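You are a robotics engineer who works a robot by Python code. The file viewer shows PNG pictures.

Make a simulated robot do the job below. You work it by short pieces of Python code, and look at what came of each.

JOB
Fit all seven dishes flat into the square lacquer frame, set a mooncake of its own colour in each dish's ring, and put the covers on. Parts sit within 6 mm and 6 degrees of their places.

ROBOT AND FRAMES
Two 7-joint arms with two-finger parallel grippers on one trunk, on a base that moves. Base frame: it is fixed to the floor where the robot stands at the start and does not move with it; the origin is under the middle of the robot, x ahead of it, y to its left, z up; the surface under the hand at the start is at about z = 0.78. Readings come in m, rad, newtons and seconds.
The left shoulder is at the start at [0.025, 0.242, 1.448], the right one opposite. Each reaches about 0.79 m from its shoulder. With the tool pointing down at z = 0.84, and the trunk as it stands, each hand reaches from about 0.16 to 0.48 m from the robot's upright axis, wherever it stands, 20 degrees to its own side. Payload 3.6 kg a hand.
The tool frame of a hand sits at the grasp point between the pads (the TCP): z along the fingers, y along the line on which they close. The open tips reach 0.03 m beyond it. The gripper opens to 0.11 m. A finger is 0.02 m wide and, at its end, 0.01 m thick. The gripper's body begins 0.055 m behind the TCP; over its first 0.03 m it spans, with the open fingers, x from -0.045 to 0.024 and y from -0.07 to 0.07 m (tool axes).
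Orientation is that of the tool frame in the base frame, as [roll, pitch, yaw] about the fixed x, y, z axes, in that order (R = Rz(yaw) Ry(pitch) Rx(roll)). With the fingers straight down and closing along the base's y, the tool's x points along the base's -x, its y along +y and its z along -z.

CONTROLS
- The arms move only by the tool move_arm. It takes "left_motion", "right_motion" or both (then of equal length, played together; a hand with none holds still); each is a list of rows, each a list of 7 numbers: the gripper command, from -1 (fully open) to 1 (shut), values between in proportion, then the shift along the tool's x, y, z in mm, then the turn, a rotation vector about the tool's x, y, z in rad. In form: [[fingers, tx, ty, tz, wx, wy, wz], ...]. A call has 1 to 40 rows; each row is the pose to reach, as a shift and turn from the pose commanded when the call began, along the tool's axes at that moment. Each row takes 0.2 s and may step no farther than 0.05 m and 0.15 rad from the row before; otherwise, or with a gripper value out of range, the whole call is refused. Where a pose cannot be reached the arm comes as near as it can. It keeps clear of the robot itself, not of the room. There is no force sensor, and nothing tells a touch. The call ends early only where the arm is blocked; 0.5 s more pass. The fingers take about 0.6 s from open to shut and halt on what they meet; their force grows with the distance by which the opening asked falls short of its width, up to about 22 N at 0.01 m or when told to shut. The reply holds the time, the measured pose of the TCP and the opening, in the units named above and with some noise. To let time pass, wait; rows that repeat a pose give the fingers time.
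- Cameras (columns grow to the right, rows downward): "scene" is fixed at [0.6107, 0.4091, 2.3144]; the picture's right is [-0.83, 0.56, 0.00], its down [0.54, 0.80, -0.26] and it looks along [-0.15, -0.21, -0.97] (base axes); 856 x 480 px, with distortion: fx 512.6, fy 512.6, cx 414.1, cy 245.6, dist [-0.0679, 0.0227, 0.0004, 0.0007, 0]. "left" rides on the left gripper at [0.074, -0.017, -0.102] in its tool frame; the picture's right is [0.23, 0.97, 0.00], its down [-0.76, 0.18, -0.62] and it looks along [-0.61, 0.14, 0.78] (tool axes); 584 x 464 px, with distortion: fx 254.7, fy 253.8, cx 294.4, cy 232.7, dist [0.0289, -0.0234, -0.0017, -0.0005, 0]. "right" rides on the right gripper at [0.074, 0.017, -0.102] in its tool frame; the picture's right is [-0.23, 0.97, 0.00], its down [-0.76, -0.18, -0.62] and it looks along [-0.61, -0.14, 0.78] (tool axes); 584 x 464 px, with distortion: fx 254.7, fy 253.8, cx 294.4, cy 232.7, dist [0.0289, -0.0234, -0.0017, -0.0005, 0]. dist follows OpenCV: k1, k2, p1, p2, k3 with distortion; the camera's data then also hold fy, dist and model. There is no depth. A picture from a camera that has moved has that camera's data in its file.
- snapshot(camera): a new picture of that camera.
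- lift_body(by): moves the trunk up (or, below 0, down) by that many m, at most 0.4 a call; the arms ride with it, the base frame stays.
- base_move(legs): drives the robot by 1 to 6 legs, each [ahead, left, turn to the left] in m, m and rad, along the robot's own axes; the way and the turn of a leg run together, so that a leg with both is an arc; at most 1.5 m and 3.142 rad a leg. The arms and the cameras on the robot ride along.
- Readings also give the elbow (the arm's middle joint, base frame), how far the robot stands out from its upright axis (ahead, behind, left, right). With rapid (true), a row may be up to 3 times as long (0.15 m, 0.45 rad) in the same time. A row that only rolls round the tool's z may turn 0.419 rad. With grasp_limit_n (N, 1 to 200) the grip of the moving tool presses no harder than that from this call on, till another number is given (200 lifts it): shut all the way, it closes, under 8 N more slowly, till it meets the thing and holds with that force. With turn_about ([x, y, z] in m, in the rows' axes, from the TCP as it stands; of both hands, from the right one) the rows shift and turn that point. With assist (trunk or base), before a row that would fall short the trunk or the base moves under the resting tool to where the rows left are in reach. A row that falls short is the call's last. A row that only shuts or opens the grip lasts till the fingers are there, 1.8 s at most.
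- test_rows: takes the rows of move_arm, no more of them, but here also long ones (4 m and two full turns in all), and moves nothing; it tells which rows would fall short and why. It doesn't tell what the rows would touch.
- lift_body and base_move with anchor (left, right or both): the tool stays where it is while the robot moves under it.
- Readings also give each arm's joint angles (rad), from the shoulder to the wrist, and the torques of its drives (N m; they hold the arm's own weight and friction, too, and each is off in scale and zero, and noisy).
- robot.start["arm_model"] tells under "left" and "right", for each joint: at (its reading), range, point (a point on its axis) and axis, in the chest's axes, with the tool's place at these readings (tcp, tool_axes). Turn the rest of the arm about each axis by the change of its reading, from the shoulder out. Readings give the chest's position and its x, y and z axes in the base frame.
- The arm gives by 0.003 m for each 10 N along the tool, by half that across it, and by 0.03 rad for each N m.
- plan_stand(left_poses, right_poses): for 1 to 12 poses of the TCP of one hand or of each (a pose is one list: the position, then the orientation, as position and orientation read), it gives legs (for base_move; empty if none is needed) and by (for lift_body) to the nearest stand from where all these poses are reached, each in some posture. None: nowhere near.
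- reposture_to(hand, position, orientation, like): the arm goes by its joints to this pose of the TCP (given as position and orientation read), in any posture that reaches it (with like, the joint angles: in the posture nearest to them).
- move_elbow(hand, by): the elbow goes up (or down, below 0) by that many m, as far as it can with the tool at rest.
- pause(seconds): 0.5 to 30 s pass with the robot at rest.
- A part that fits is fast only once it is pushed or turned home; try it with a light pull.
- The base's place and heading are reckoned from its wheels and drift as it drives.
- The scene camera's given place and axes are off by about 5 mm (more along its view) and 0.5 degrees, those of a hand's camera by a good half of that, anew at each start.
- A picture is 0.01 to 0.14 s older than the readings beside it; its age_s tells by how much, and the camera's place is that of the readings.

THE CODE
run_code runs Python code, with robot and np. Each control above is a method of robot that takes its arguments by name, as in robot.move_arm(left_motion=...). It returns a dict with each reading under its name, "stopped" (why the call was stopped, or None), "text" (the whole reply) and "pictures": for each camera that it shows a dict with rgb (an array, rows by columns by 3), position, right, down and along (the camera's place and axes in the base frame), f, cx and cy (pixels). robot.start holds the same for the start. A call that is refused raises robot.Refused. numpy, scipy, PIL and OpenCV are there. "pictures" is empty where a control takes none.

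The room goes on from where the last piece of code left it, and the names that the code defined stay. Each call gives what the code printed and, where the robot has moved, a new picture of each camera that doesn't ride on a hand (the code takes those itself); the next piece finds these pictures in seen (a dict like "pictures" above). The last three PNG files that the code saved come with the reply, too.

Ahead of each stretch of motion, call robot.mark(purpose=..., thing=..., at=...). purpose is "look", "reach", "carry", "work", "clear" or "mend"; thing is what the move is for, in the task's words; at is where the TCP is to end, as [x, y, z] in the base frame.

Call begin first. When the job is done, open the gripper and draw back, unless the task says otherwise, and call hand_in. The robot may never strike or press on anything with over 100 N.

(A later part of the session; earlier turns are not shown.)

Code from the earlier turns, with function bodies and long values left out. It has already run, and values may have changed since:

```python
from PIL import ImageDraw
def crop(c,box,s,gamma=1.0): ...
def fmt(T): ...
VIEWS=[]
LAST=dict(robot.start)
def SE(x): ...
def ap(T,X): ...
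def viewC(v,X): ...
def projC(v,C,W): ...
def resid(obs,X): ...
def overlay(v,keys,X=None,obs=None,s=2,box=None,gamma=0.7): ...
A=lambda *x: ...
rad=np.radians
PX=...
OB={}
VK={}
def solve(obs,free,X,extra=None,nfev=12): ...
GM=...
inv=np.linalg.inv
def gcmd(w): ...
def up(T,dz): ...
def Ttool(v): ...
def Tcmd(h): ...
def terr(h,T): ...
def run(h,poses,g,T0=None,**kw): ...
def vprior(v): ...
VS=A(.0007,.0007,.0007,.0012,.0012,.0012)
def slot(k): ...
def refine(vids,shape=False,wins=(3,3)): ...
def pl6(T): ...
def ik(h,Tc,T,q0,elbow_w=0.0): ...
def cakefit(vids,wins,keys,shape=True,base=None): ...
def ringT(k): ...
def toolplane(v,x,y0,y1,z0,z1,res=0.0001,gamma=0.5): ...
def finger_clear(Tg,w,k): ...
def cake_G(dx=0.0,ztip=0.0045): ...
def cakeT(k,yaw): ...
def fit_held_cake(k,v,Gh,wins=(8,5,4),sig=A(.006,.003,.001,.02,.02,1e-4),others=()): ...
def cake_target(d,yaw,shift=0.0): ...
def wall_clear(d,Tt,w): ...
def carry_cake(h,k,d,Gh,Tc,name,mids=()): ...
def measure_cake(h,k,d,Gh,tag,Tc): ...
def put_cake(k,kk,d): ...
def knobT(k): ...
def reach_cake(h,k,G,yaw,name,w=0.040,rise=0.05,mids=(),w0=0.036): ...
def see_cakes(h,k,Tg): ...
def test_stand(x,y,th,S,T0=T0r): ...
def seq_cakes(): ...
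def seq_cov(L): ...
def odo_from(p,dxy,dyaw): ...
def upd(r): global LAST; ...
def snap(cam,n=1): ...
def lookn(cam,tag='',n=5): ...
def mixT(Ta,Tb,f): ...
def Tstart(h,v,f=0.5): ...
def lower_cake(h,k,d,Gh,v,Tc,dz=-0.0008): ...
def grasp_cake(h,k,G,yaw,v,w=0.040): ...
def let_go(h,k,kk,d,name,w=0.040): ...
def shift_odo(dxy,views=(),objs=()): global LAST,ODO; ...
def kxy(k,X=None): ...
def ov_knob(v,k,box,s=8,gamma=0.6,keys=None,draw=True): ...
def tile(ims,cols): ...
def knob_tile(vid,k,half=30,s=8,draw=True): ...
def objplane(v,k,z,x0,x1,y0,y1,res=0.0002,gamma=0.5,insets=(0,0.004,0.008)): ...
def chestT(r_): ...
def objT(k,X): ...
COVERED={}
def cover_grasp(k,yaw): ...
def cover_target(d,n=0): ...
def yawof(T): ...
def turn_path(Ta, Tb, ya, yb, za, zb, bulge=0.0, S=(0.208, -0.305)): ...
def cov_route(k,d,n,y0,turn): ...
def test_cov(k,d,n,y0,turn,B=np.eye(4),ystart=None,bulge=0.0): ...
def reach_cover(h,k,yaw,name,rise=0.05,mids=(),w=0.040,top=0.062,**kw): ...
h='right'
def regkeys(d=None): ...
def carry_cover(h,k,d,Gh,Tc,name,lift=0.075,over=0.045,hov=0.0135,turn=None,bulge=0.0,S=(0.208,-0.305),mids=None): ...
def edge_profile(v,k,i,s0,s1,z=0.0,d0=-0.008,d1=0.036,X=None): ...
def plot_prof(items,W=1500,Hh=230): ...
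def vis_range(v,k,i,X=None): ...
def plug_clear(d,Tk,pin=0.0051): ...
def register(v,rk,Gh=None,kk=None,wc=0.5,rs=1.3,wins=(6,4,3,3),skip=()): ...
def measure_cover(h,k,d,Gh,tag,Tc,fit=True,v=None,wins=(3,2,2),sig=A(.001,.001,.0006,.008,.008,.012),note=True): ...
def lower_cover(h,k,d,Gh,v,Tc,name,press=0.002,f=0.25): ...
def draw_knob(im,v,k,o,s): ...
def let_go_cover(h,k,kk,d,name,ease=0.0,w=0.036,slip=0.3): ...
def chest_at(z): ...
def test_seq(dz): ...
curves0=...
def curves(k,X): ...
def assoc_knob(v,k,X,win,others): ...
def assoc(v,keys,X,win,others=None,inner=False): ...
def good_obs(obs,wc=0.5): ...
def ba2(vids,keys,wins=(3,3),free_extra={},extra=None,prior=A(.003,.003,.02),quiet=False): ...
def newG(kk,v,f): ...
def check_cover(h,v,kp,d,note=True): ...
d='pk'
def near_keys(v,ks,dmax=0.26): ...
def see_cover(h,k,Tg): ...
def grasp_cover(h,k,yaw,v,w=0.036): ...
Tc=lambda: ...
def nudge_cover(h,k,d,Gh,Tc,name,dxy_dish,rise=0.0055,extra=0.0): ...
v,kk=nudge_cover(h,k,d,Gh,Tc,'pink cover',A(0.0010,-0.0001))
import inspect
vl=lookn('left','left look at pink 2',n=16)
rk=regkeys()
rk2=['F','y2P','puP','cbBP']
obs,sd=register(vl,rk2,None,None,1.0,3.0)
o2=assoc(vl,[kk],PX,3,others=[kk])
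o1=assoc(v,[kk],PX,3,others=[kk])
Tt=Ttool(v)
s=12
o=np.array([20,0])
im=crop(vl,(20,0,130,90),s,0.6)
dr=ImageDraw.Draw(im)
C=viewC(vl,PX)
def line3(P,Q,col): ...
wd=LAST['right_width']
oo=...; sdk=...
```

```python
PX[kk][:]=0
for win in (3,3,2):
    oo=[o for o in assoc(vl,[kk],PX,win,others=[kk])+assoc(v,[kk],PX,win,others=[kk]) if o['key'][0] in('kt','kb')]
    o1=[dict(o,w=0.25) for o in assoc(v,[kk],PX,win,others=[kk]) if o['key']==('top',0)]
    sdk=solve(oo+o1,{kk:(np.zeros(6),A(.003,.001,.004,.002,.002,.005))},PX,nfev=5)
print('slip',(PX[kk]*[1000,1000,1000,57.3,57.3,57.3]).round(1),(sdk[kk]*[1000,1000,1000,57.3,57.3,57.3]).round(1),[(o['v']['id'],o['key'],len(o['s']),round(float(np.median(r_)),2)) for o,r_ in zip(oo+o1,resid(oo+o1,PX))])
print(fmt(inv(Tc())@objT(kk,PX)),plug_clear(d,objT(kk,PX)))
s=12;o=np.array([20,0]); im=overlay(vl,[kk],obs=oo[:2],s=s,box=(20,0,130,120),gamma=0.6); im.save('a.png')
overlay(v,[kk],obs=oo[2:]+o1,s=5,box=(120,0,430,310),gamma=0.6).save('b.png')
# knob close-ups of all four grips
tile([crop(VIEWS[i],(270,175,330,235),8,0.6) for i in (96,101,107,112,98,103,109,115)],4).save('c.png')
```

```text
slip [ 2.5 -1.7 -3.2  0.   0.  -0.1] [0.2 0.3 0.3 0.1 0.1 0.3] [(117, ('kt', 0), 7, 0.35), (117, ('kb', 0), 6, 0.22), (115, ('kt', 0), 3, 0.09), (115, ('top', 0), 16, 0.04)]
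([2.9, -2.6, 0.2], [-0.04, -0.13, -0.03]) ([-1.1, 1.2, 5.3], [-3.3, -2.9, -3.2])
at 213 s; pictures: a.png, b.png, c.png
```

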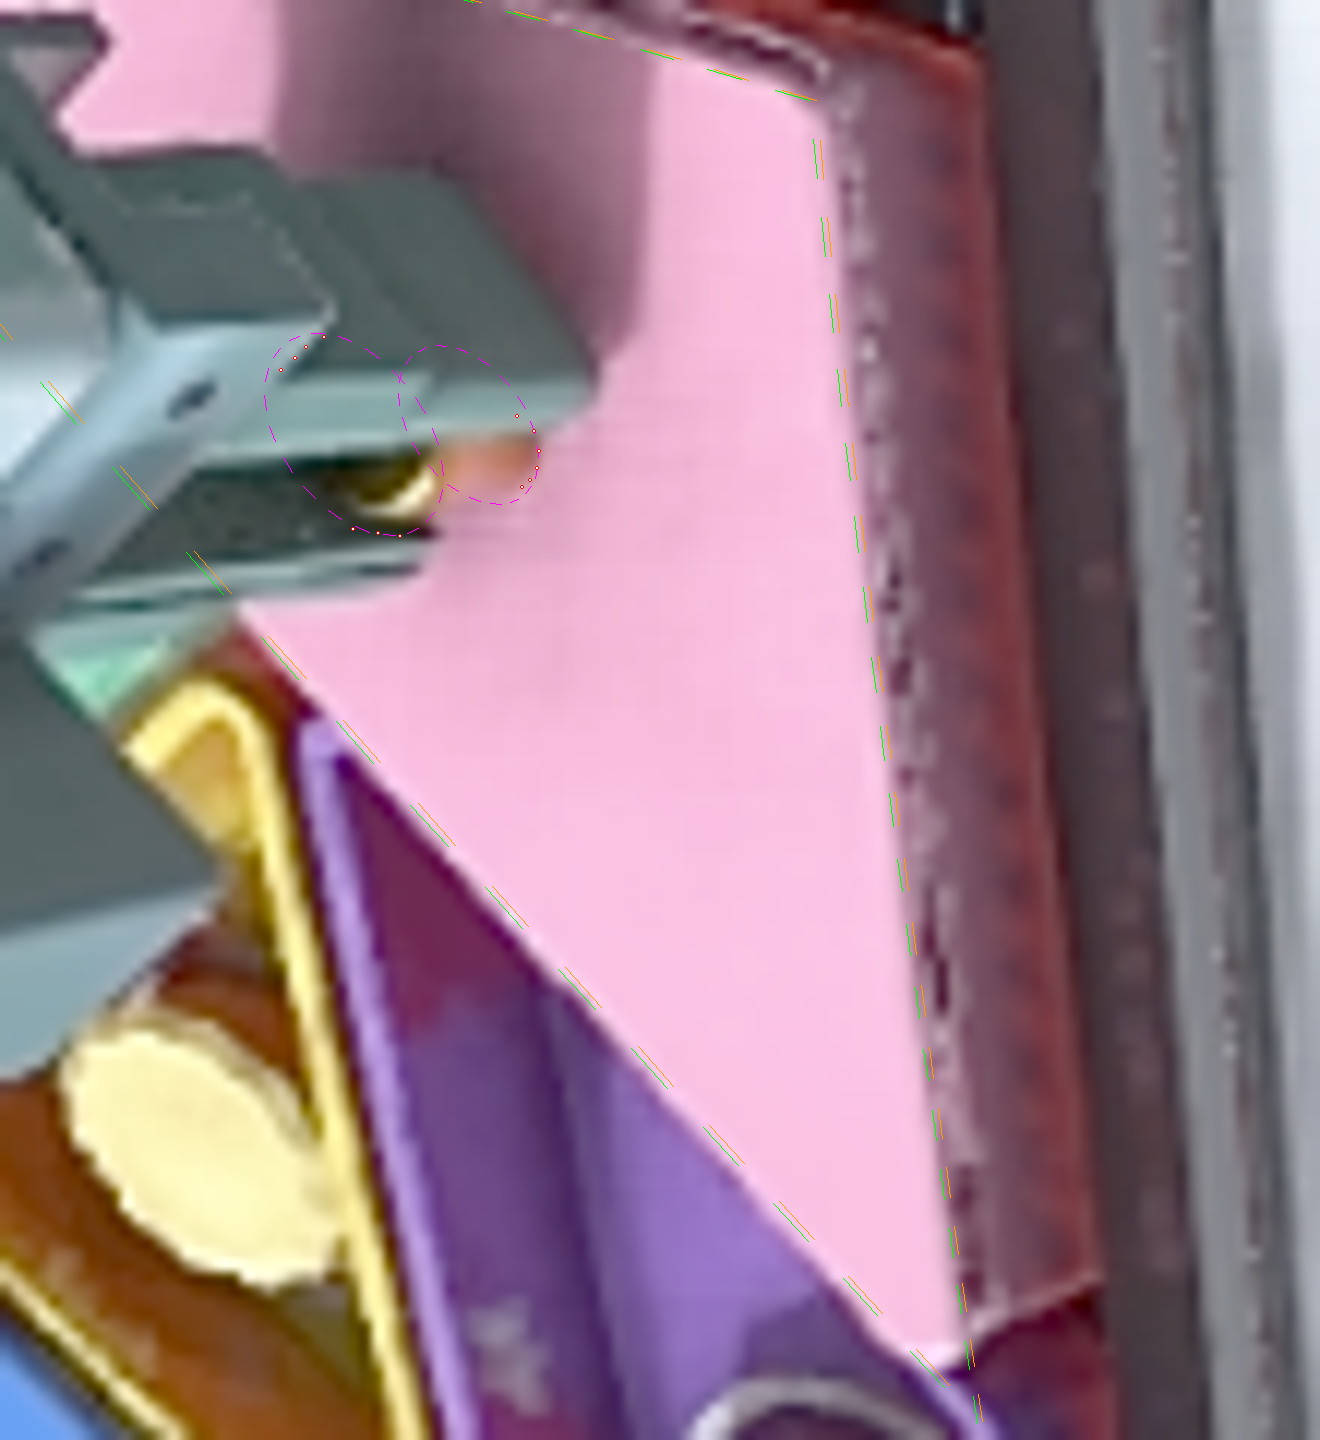

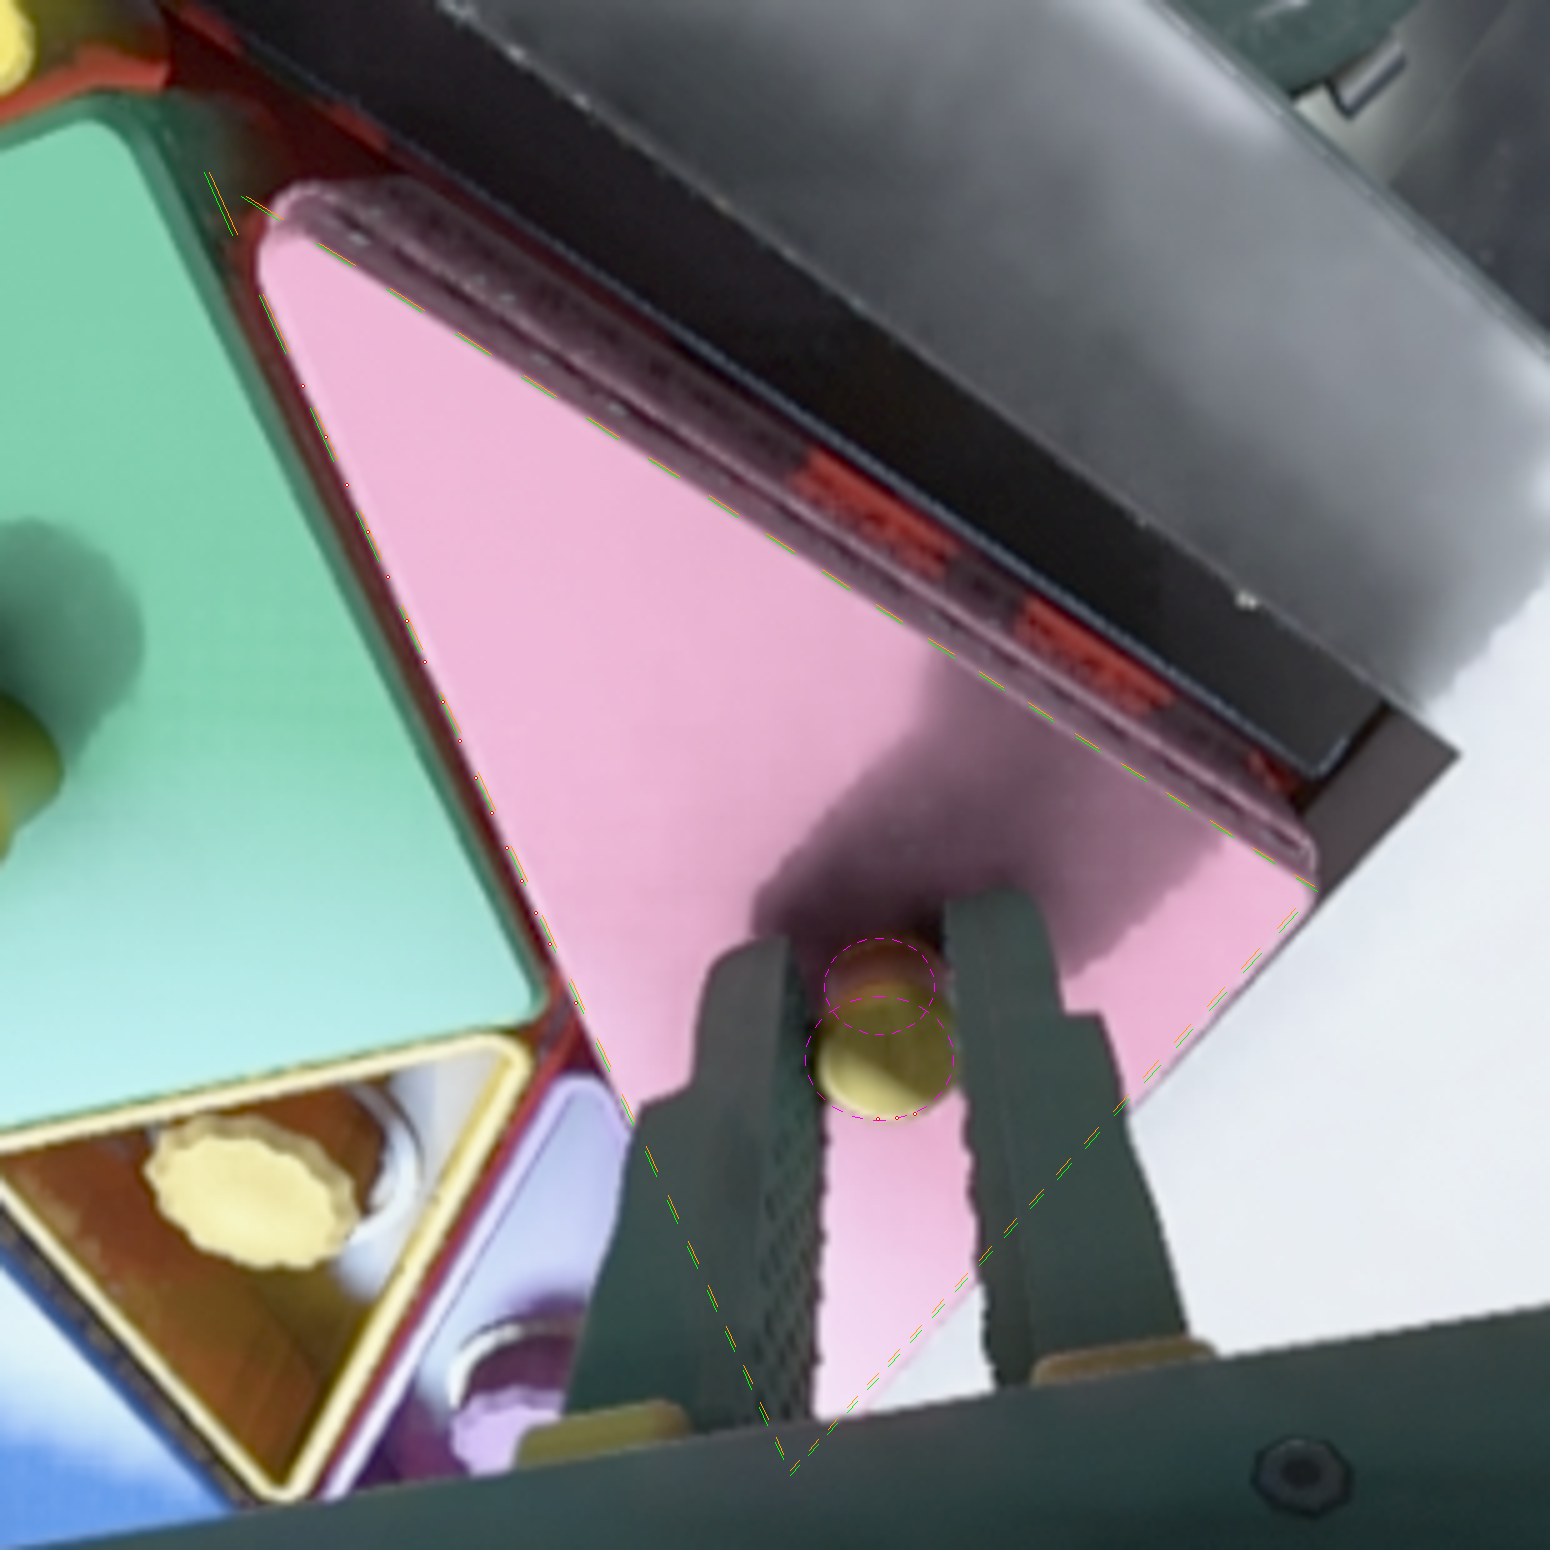

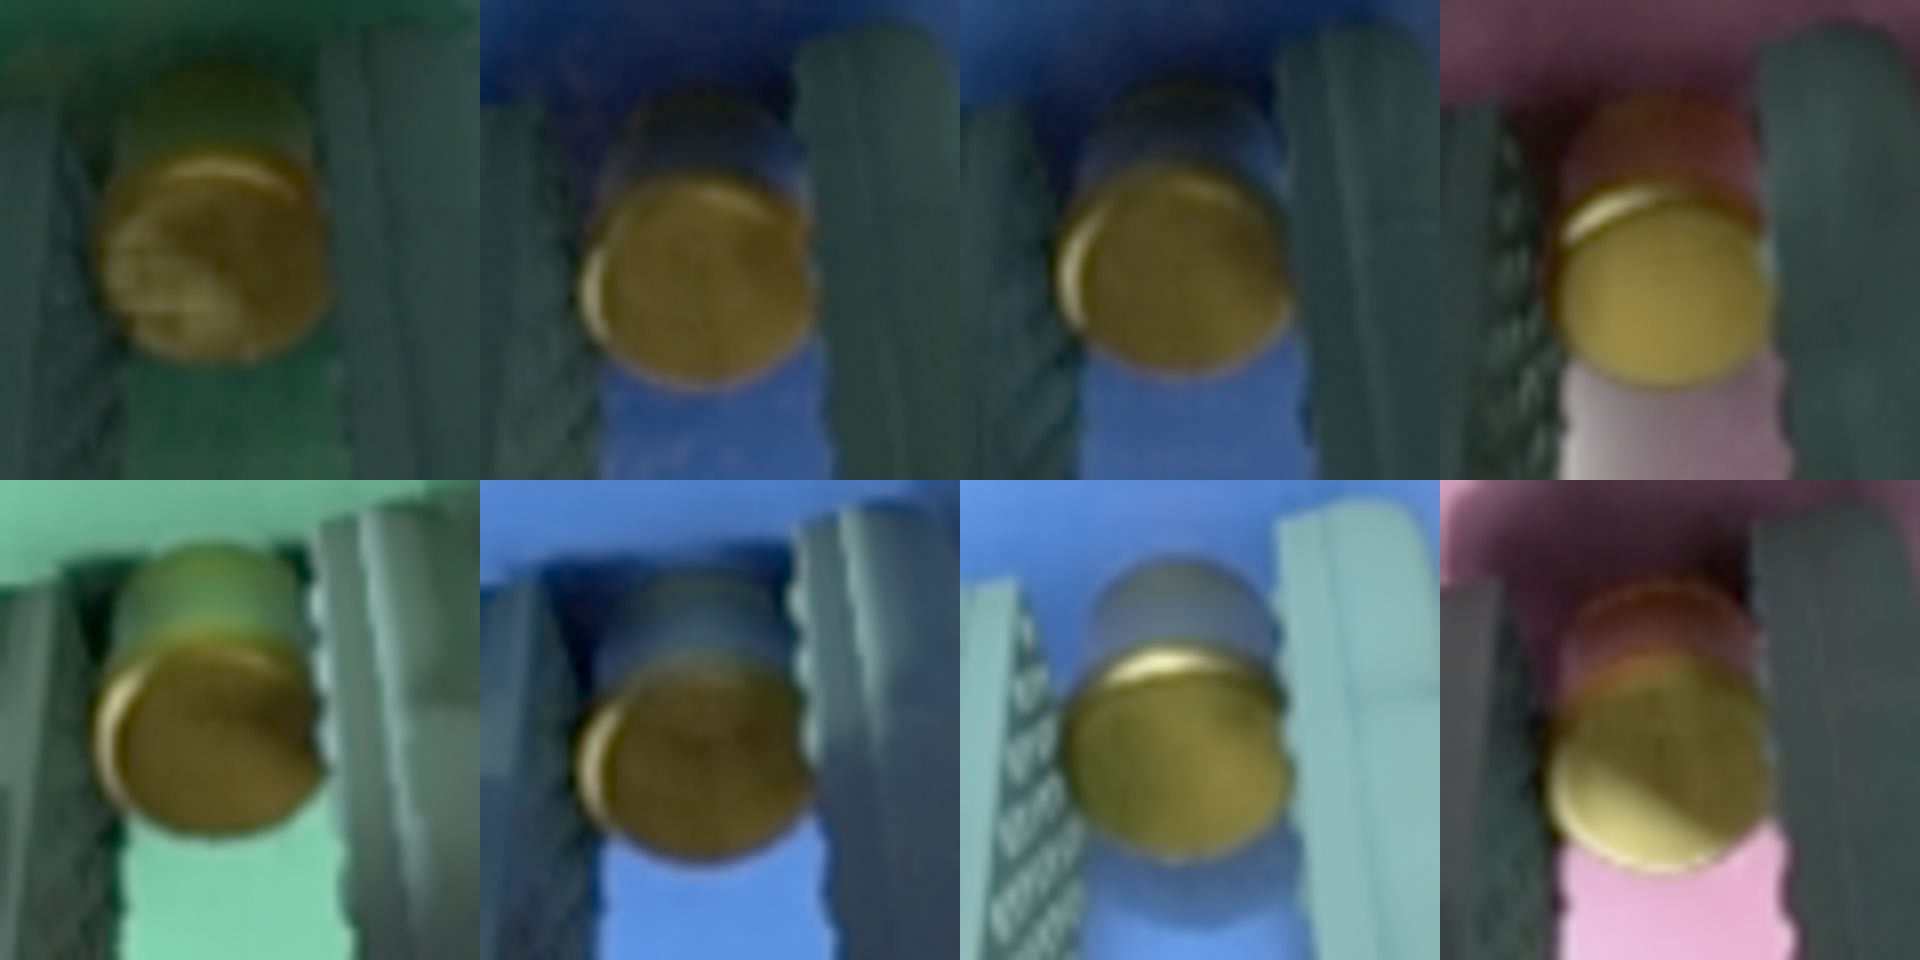

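```python
T0=Tcmd(h); robot.mark(purpose='clear',thing='pink cover',at=up(T0,0.05)[:3,3].tolist()); vd=v
print(terr(h,Ttool(v)))
r=run(h,[up(T0,0.003),up(T0,0.0045)],[1,gcmd(0.036)],T0)
kp='cpkP'; OB[kp]=dict(OB['cpk'],base='dish')
Tk=OB[kk]['T0']@SE(A(0.0014,-0.0003,-0.0025,0,0,0)); PX[kp]=A(Tk[0,3],Tk[1,3],yawof(Tk)); COVERED['pk']=kp
PX['pkP'][:2]+=objT('pkP',PX)[:2,:2]@(A(0.707,-0.707)*0.00065)
v=lookn(h,'released cpk'); print(LAST['right_width']); check_cover(h,v,kp,'pk')
vl2=lookn('left','left look at pink released',n=12)
tile([crop(vd,(120,0,430,310),3,0.7),crop(v,(120,0,430,310),3,0.7)],2).save('grip.png')
tile([crop(vl,(20,0,130,130),8,0.6),crop(vl2,(20,0,130,130),8,0.6)],2).save('a.png')
```

```text
('track err', [0.3, -0.6, 5.6, -2.9, -0.3, -0.2])
t 213.6 stopped None ([293.7, 35.1, 862.1], [-179.74, 0.06, -127.53]) w 0.0358 q [1.38, -0.01, -2.07, 1.65, 1.6, -1.32, 1.64] elbow [0.417, -0.191, 1.19] chest [0.0446, -0.1088, 1.2842]
    ["right joints allow a turn about the tool's z of: [1.222, -4.538]"]
0.0358
view 118 ([295.0, 33.7, 862.6], [-179.71, -0.05, -127.69]) as set ([0.7, 1.0, 2.9], [-3.4, -3.4, -3.4]) edge resid [(('top', 0), -1.47), (('top', 1), -2.5), (('kt', 0), -1.0), (('kb', 0), 0.5)] ('track err', [0.2, -0.2, 0.5, -2.8, -1.4, -0.0])
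at 214 s; pictures: scene, rel.png, grip.png, a.png
```

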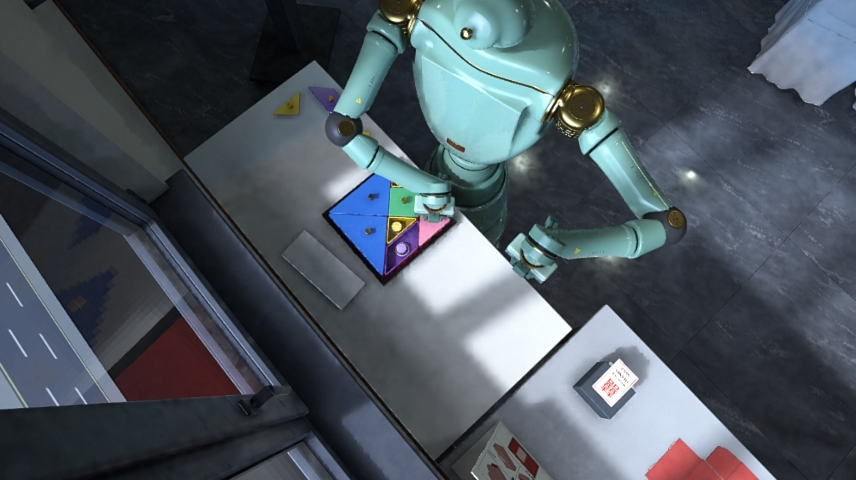

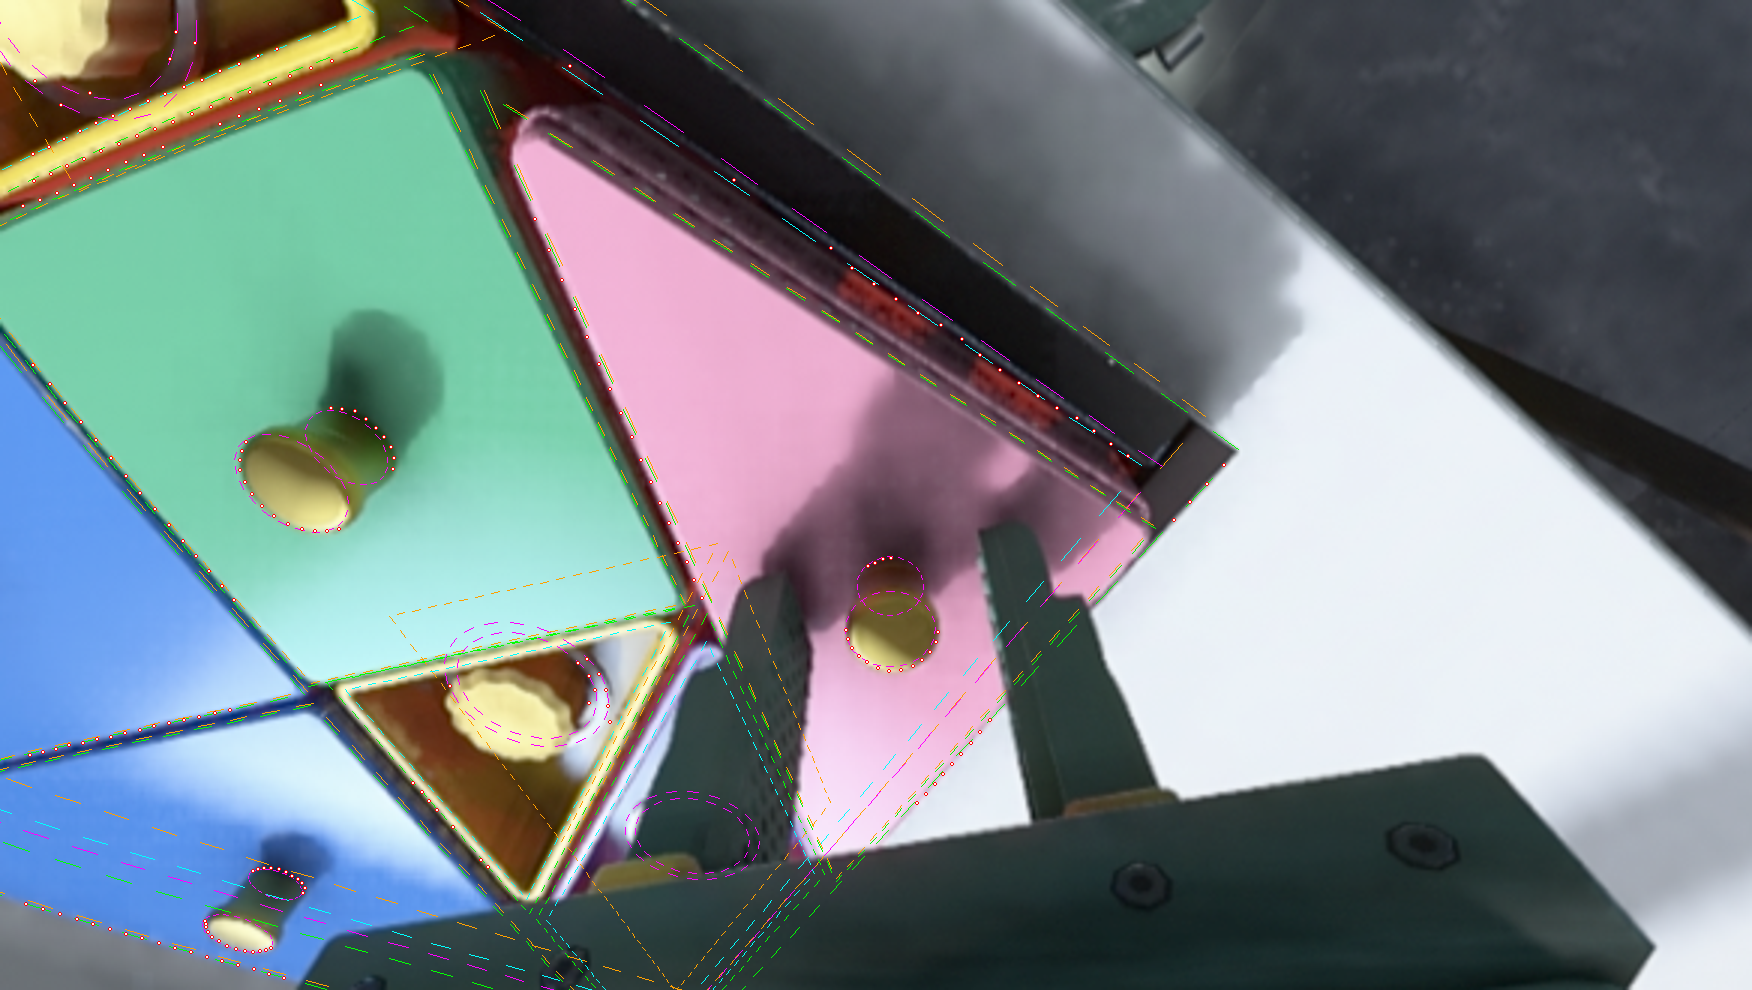

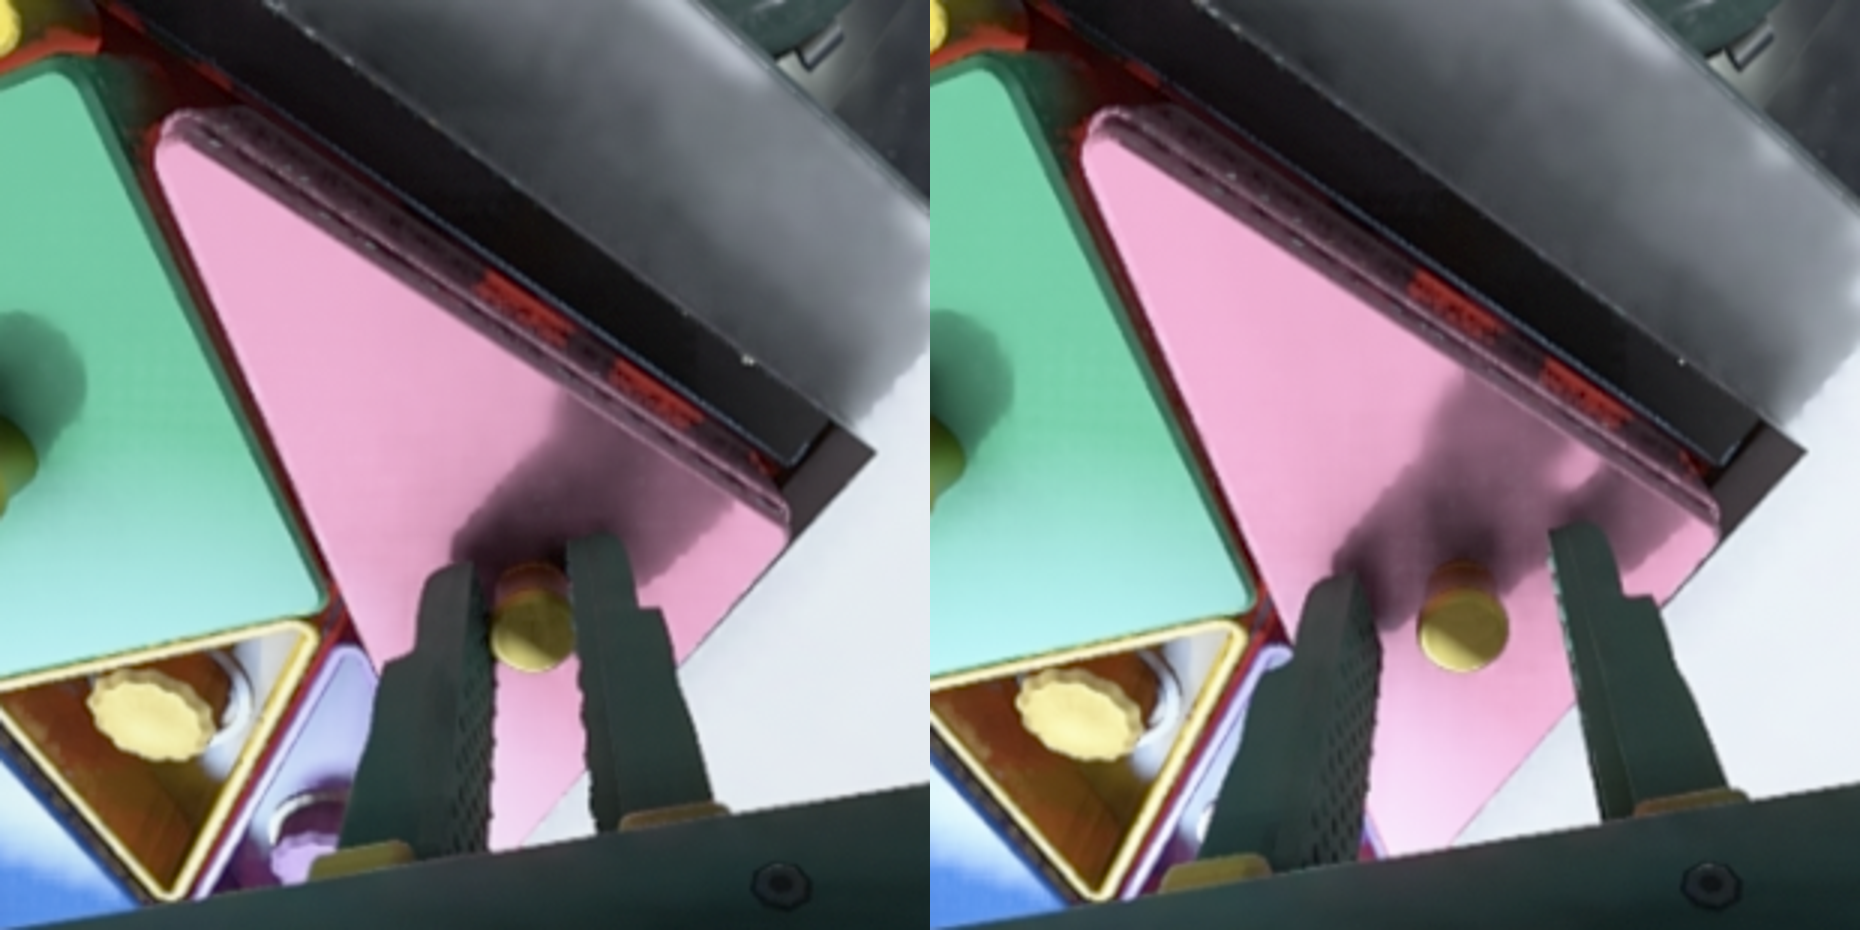

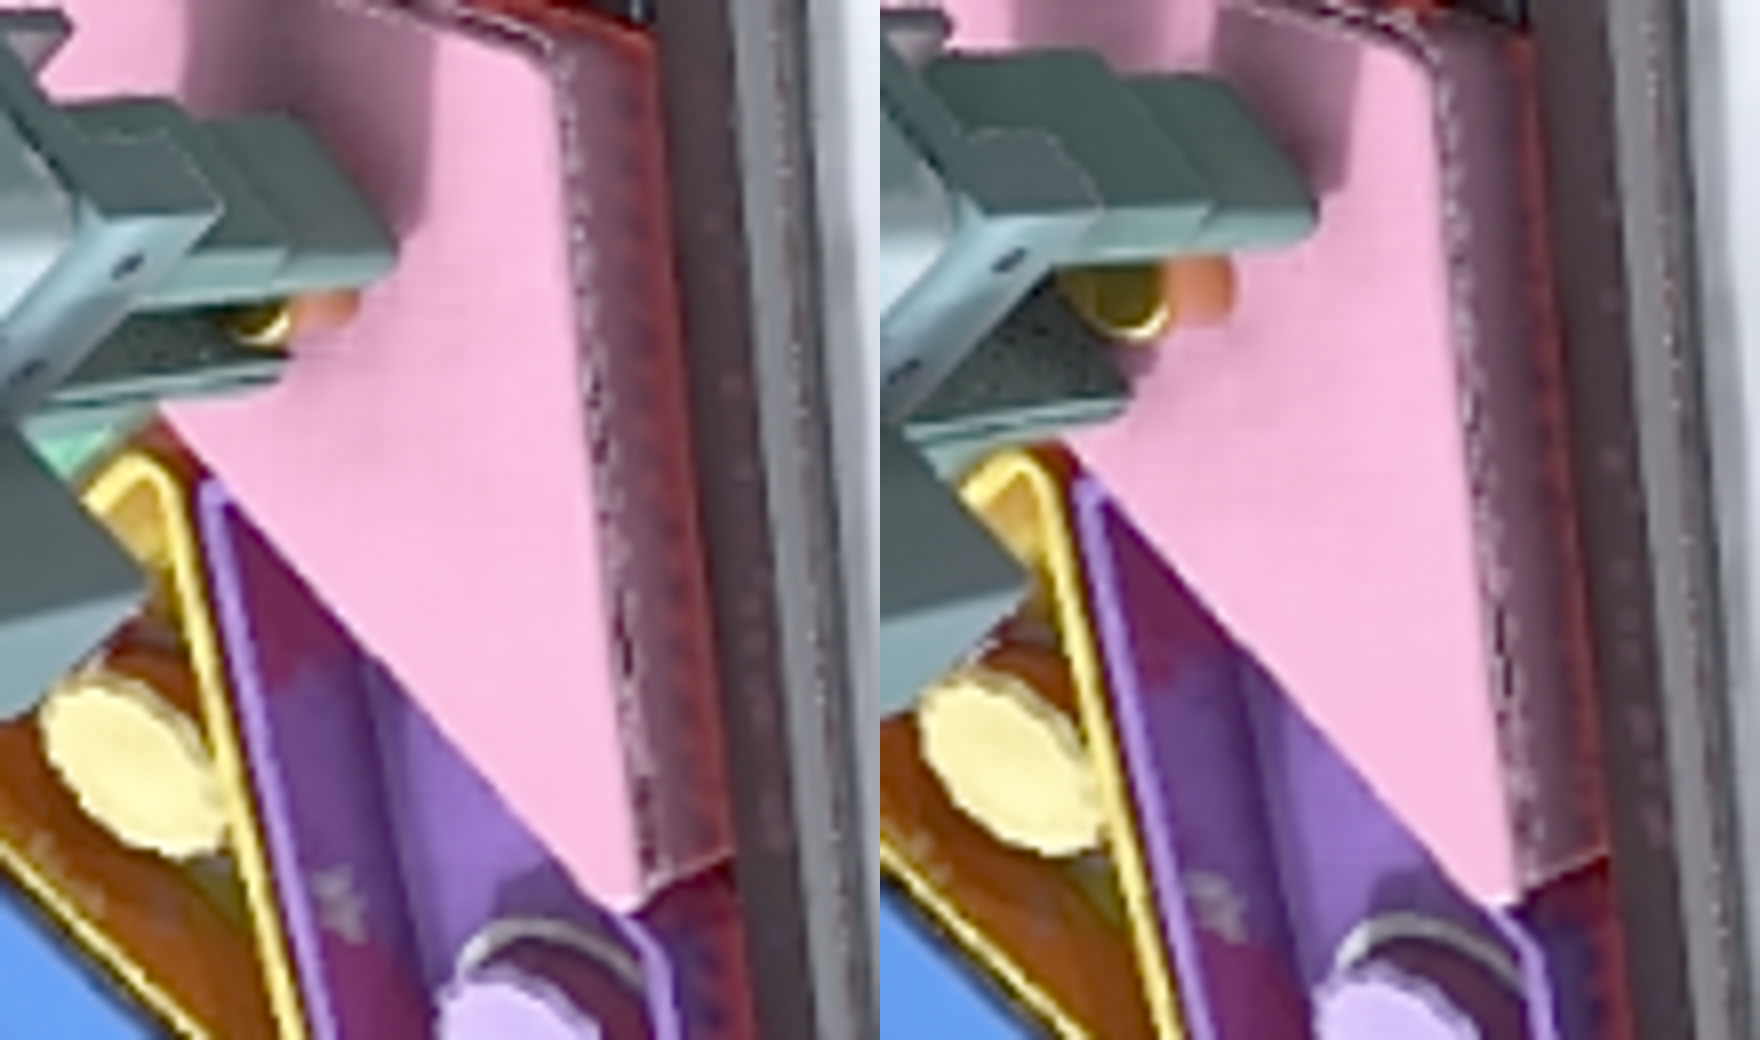

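```python
VK[vl2['id']]=regkeys()
obs,sd=register(vl2,['F','y2P','puP','cbBP'],None,None,1.0,3.0)
print((PX['view%d'%vl2['id']]*1000).round(1))
def free_fit(kp,views,sel,sig=A(.003,.003,.005,.002,.002,.004),wins=(3,3,2)):
    kf=kp+'_free'; OB[kf]=dict(OB[kp]); OB[kf]['T0']=objT(kp,PX); OB[kf]['base']='air'; OB[kf]['sig']=sig; PX[kf]=np.zeros(6)
    for win in wins:
        oo=[o for w in views for o in assoc(w,[kf],PX,win,others=[kf])]
        oo=[q for q in (sel(o) for o in oo) if q is not None and len(q['s'])]
        s_=solve(oo,{kf:(np.zeros(6),sig)},PX,nfev=5)
    print(kp,(PX[kf]*[1000,1000,1000,57.3,57.3,57.3]).round(1),(s_[kf]*[1000,1000,1000,57.3,57.3,57.3]).round(1),[(o['v']['id'],o['key'],len(o['s']),round(float(np.median(r_)),2)) for o,r_ in zip(oo,resid(oo,PX))])
    return kf,oo
def sel(o):
    if o['key'][0] not in('kt','kb'): return None
    if o['v']['cam']=='left' and o['k'].startswith('cpk'):
        m=o['pm'][:,1]>33.5
        if o['key'][0]=='kt': return None
        return dict(o,s=o['s'][m],pm=o['pm'][m],n=o['n'][m])
    return o
kf,oo=free_fit('cpkP',[v,vl2],sel); print(fmt(inv(cover_target('pk'))@objT(kf,PX)),plug_clear('pk',objT(kf,PX)))
overlay(vl2,[kf],obs=[o for o in oo if o['v'] is vl2],s=12,box=(20,0,130,120),gamma=0.6).save('a.png')
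overlay(v,[kf],obs=[o for o in oo if o['v'] is v],s=5,box=(120,0,430,310),gamma=0.6).save('b.png')
kf2,oo2=free_fit('cbBP',[v,vl2],sel)
```

```text
[ 0.1 -0.4 -1.7 -1.4  0.  -2.1]
cpkP [ 0.2  0.3  0.7 -0.   0.   0. ] [0.2 0.2 0.3 0.1 0.1 0.2] [(118, ('kt', 0), 13, -0.16), (118, ('kb', 0), 4, -0.22), (119, ('kb', 0), 4, -0.06)]
([1.6, -0.4, 0.7], [-0.0, 0.01, 0.03]) ([1.1, 0.6, 2.8], [-2.7, -2.7, -2.7])
cbBP [ 0.6  0.9 -0.2 -0.   0.  -0. ] [0.2 0.4 0.3 0.1 0.1 0.2] [(118, ('kt', 0), 13, -0.05), (118, ('kb', 0), 11, -0.04), (119, ('kt', 0), 4, -0.03), (119, ('kb', 0), 10, 0.01)]
at 214 s; pictures: a.png, b.png
```

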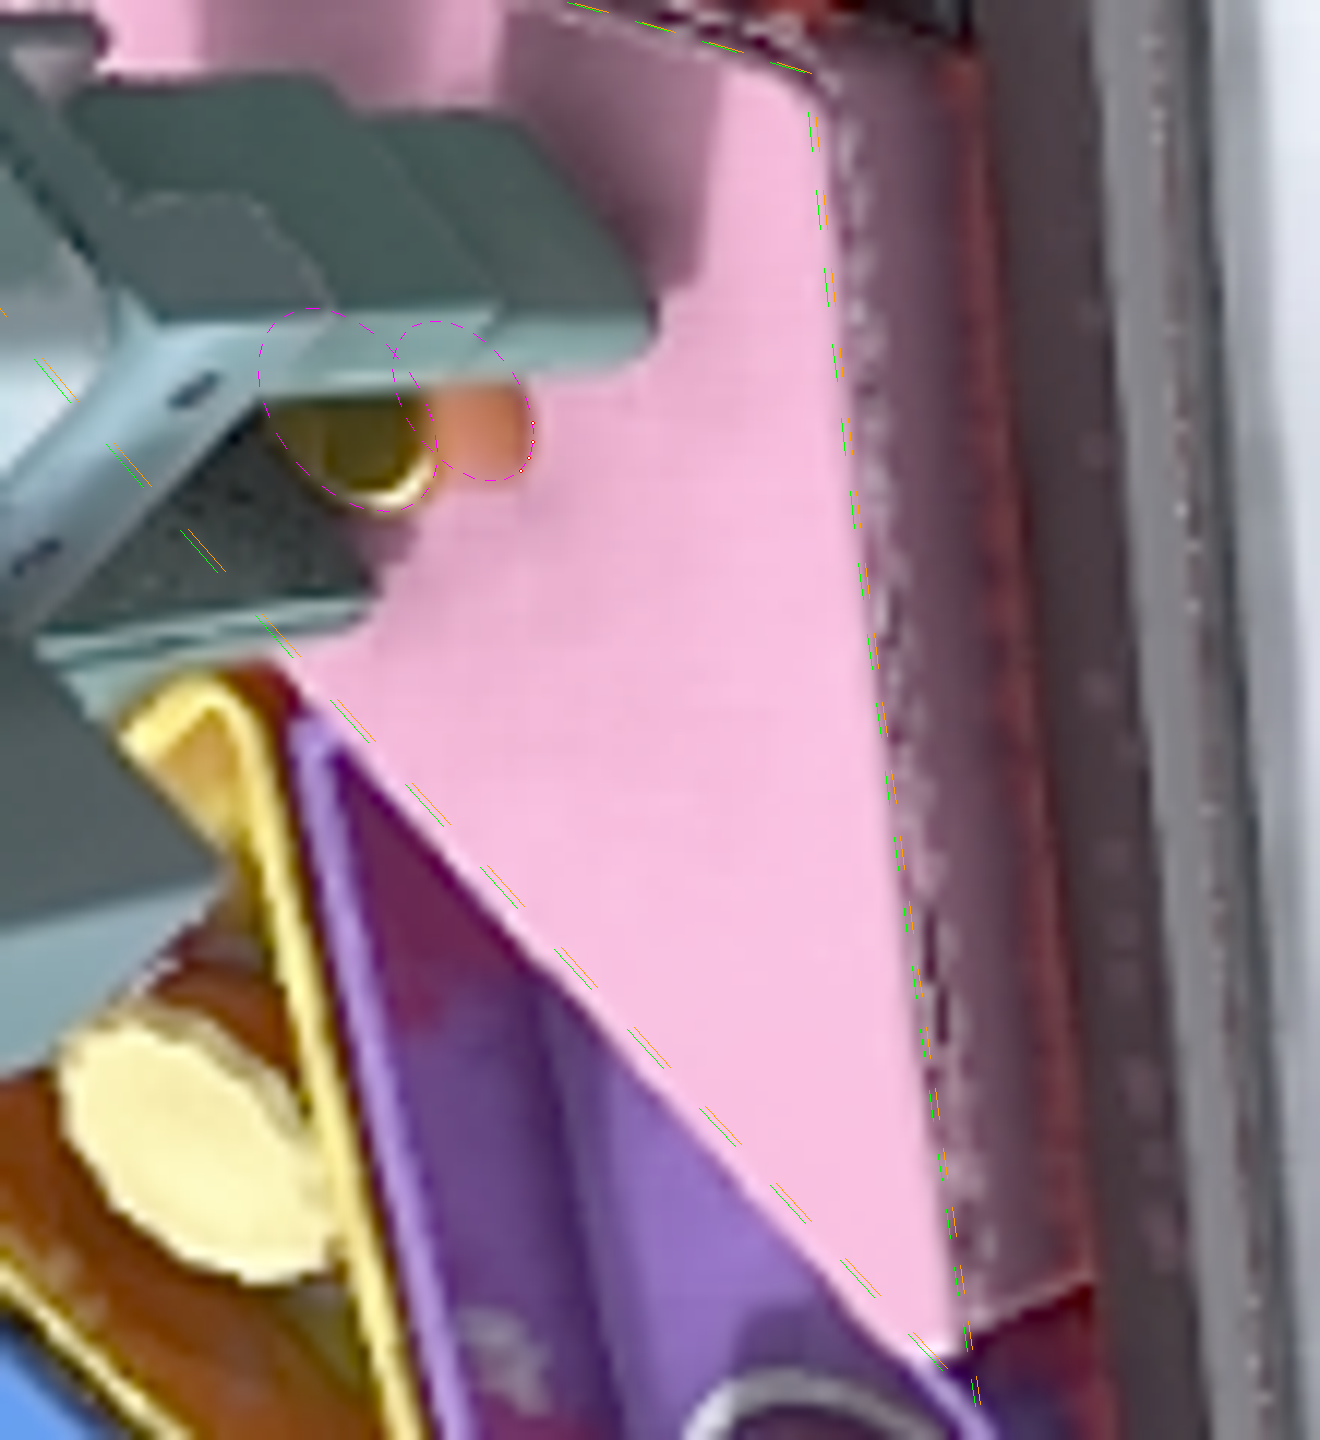

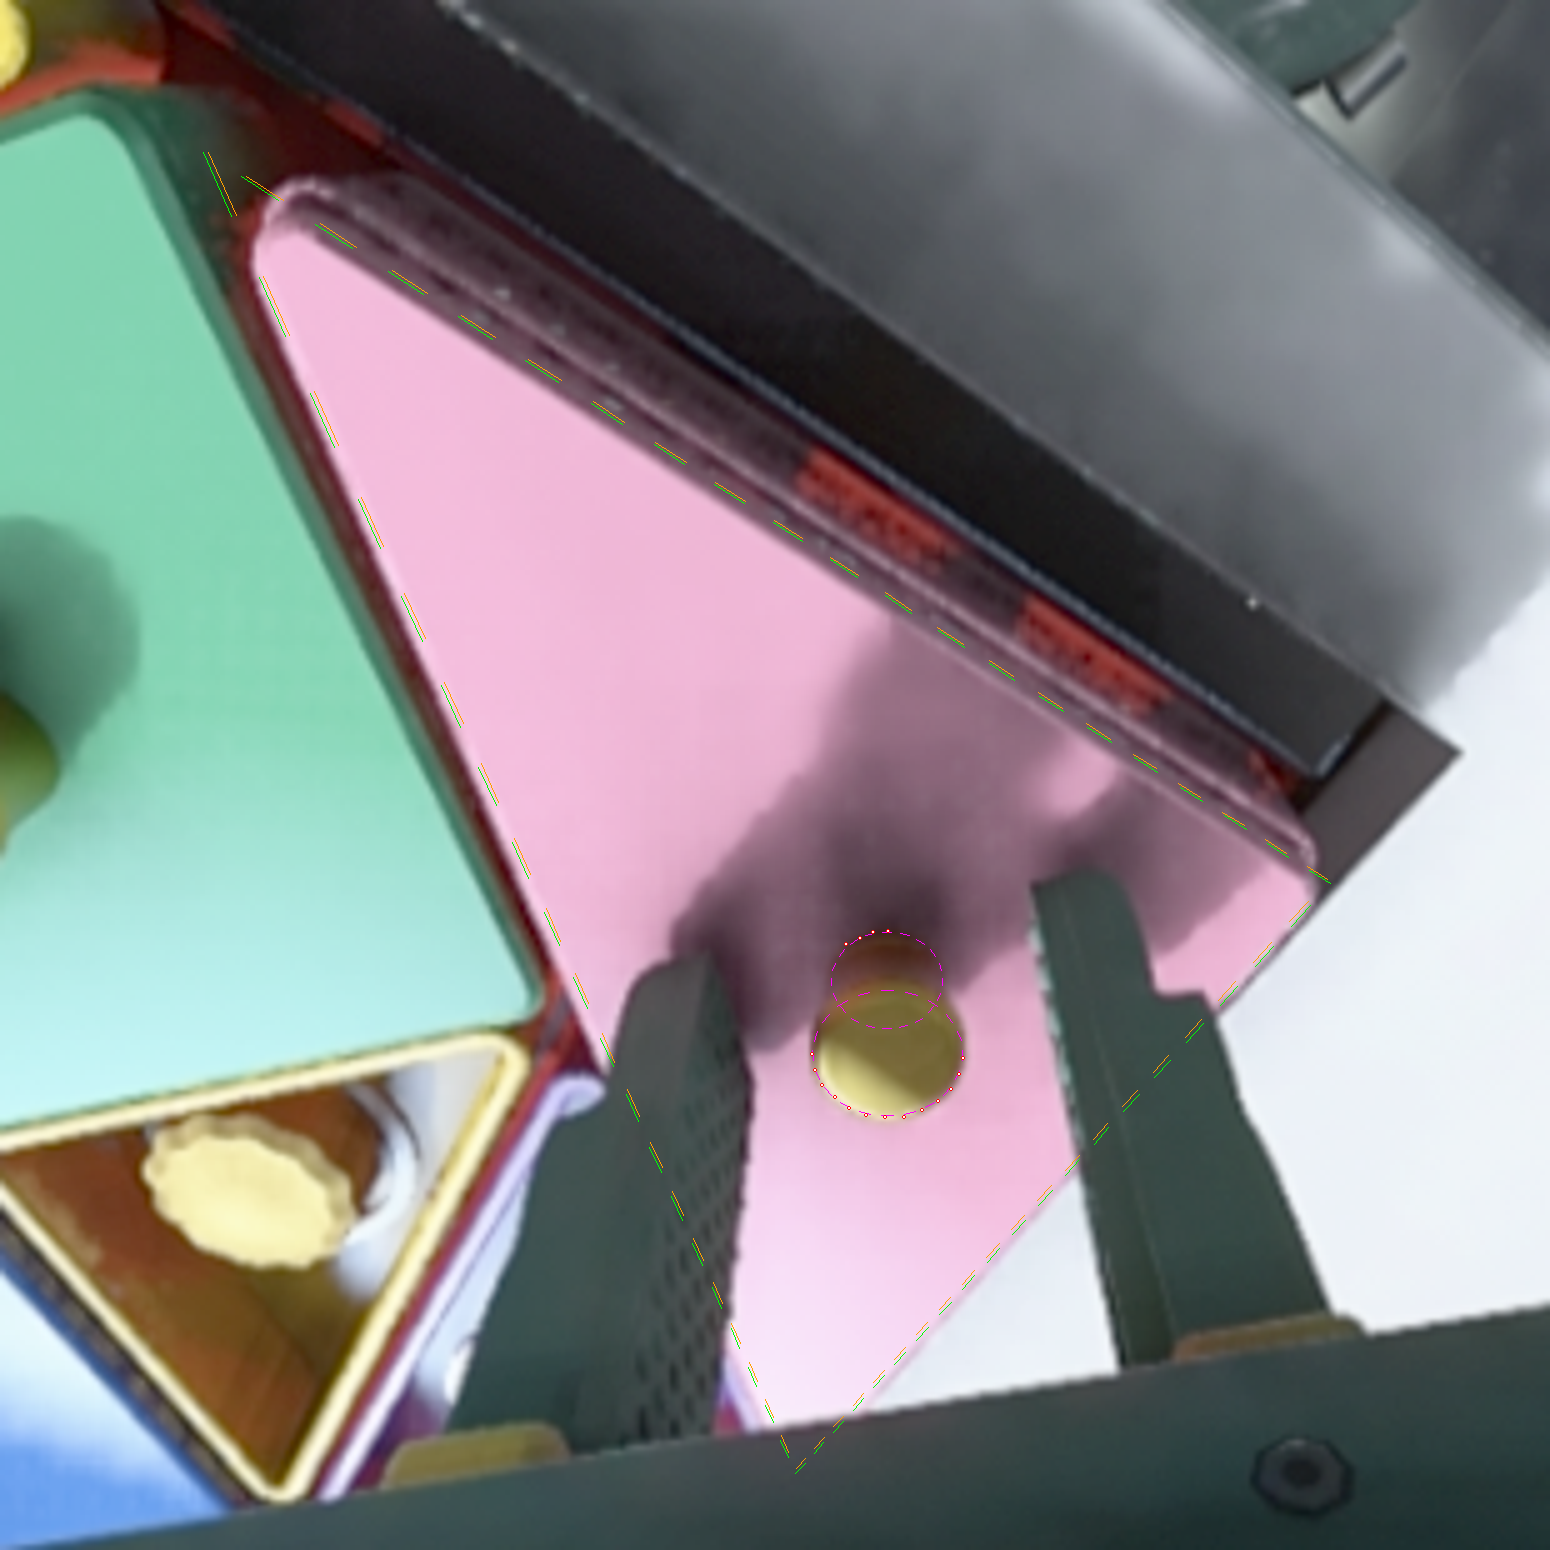

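```python
Tk=objT(kf,PX); PX['cpkP']=A(Tk[0,3],Tk[1,3],yawof(Tk))
k='cyA'; d='y2'; name='yellow cover'
Tg,Tp,e=cov_route(k,d,0,270.6,97); print(fmt(Tg),fmt(Tp),e)
yaw=rad(270.6)
v=reach_cover(h,k,yaw,name,rise=0.04,w=0.036,top=0.058)
```

```text
([325.6, -337.3, 822.9], [180.0, 0.0, -89.4]) ([397.7, -11.7, 860.7], [180.0, 0.0, 7.66]) 0.05523119787920905
12 every row is in reach
t 216.4 stopped None ([325.7, -340.5, 850.4], [-179.79, -0.11, -89.49]) w 0.0358 q [1.18, 1.29, -2.17, 2.3, 0.95, -1.14, 0.46] elbow [0.343, -0.57, 1.224] chest [0.0453, -0.1085, 1.2862]
    ["right joints allow a turn about the tool's z of: [2.618, -3.491]"]
120 ([326.6, -340.5, 851.3], [-179.77, -0.12, -89.47]) ([325.6, -337.3, 822.9], [180.0, 0.0, -89.4]) moved [-1.   0.7 -0. ] n 32 med 0.21 [('bot', 2), ('top', 0), ('top', 1)] [-0.4 -1.1  0.3  0.  -0.2 -0. ]
at 216 s; pictures: scene, right.png
```

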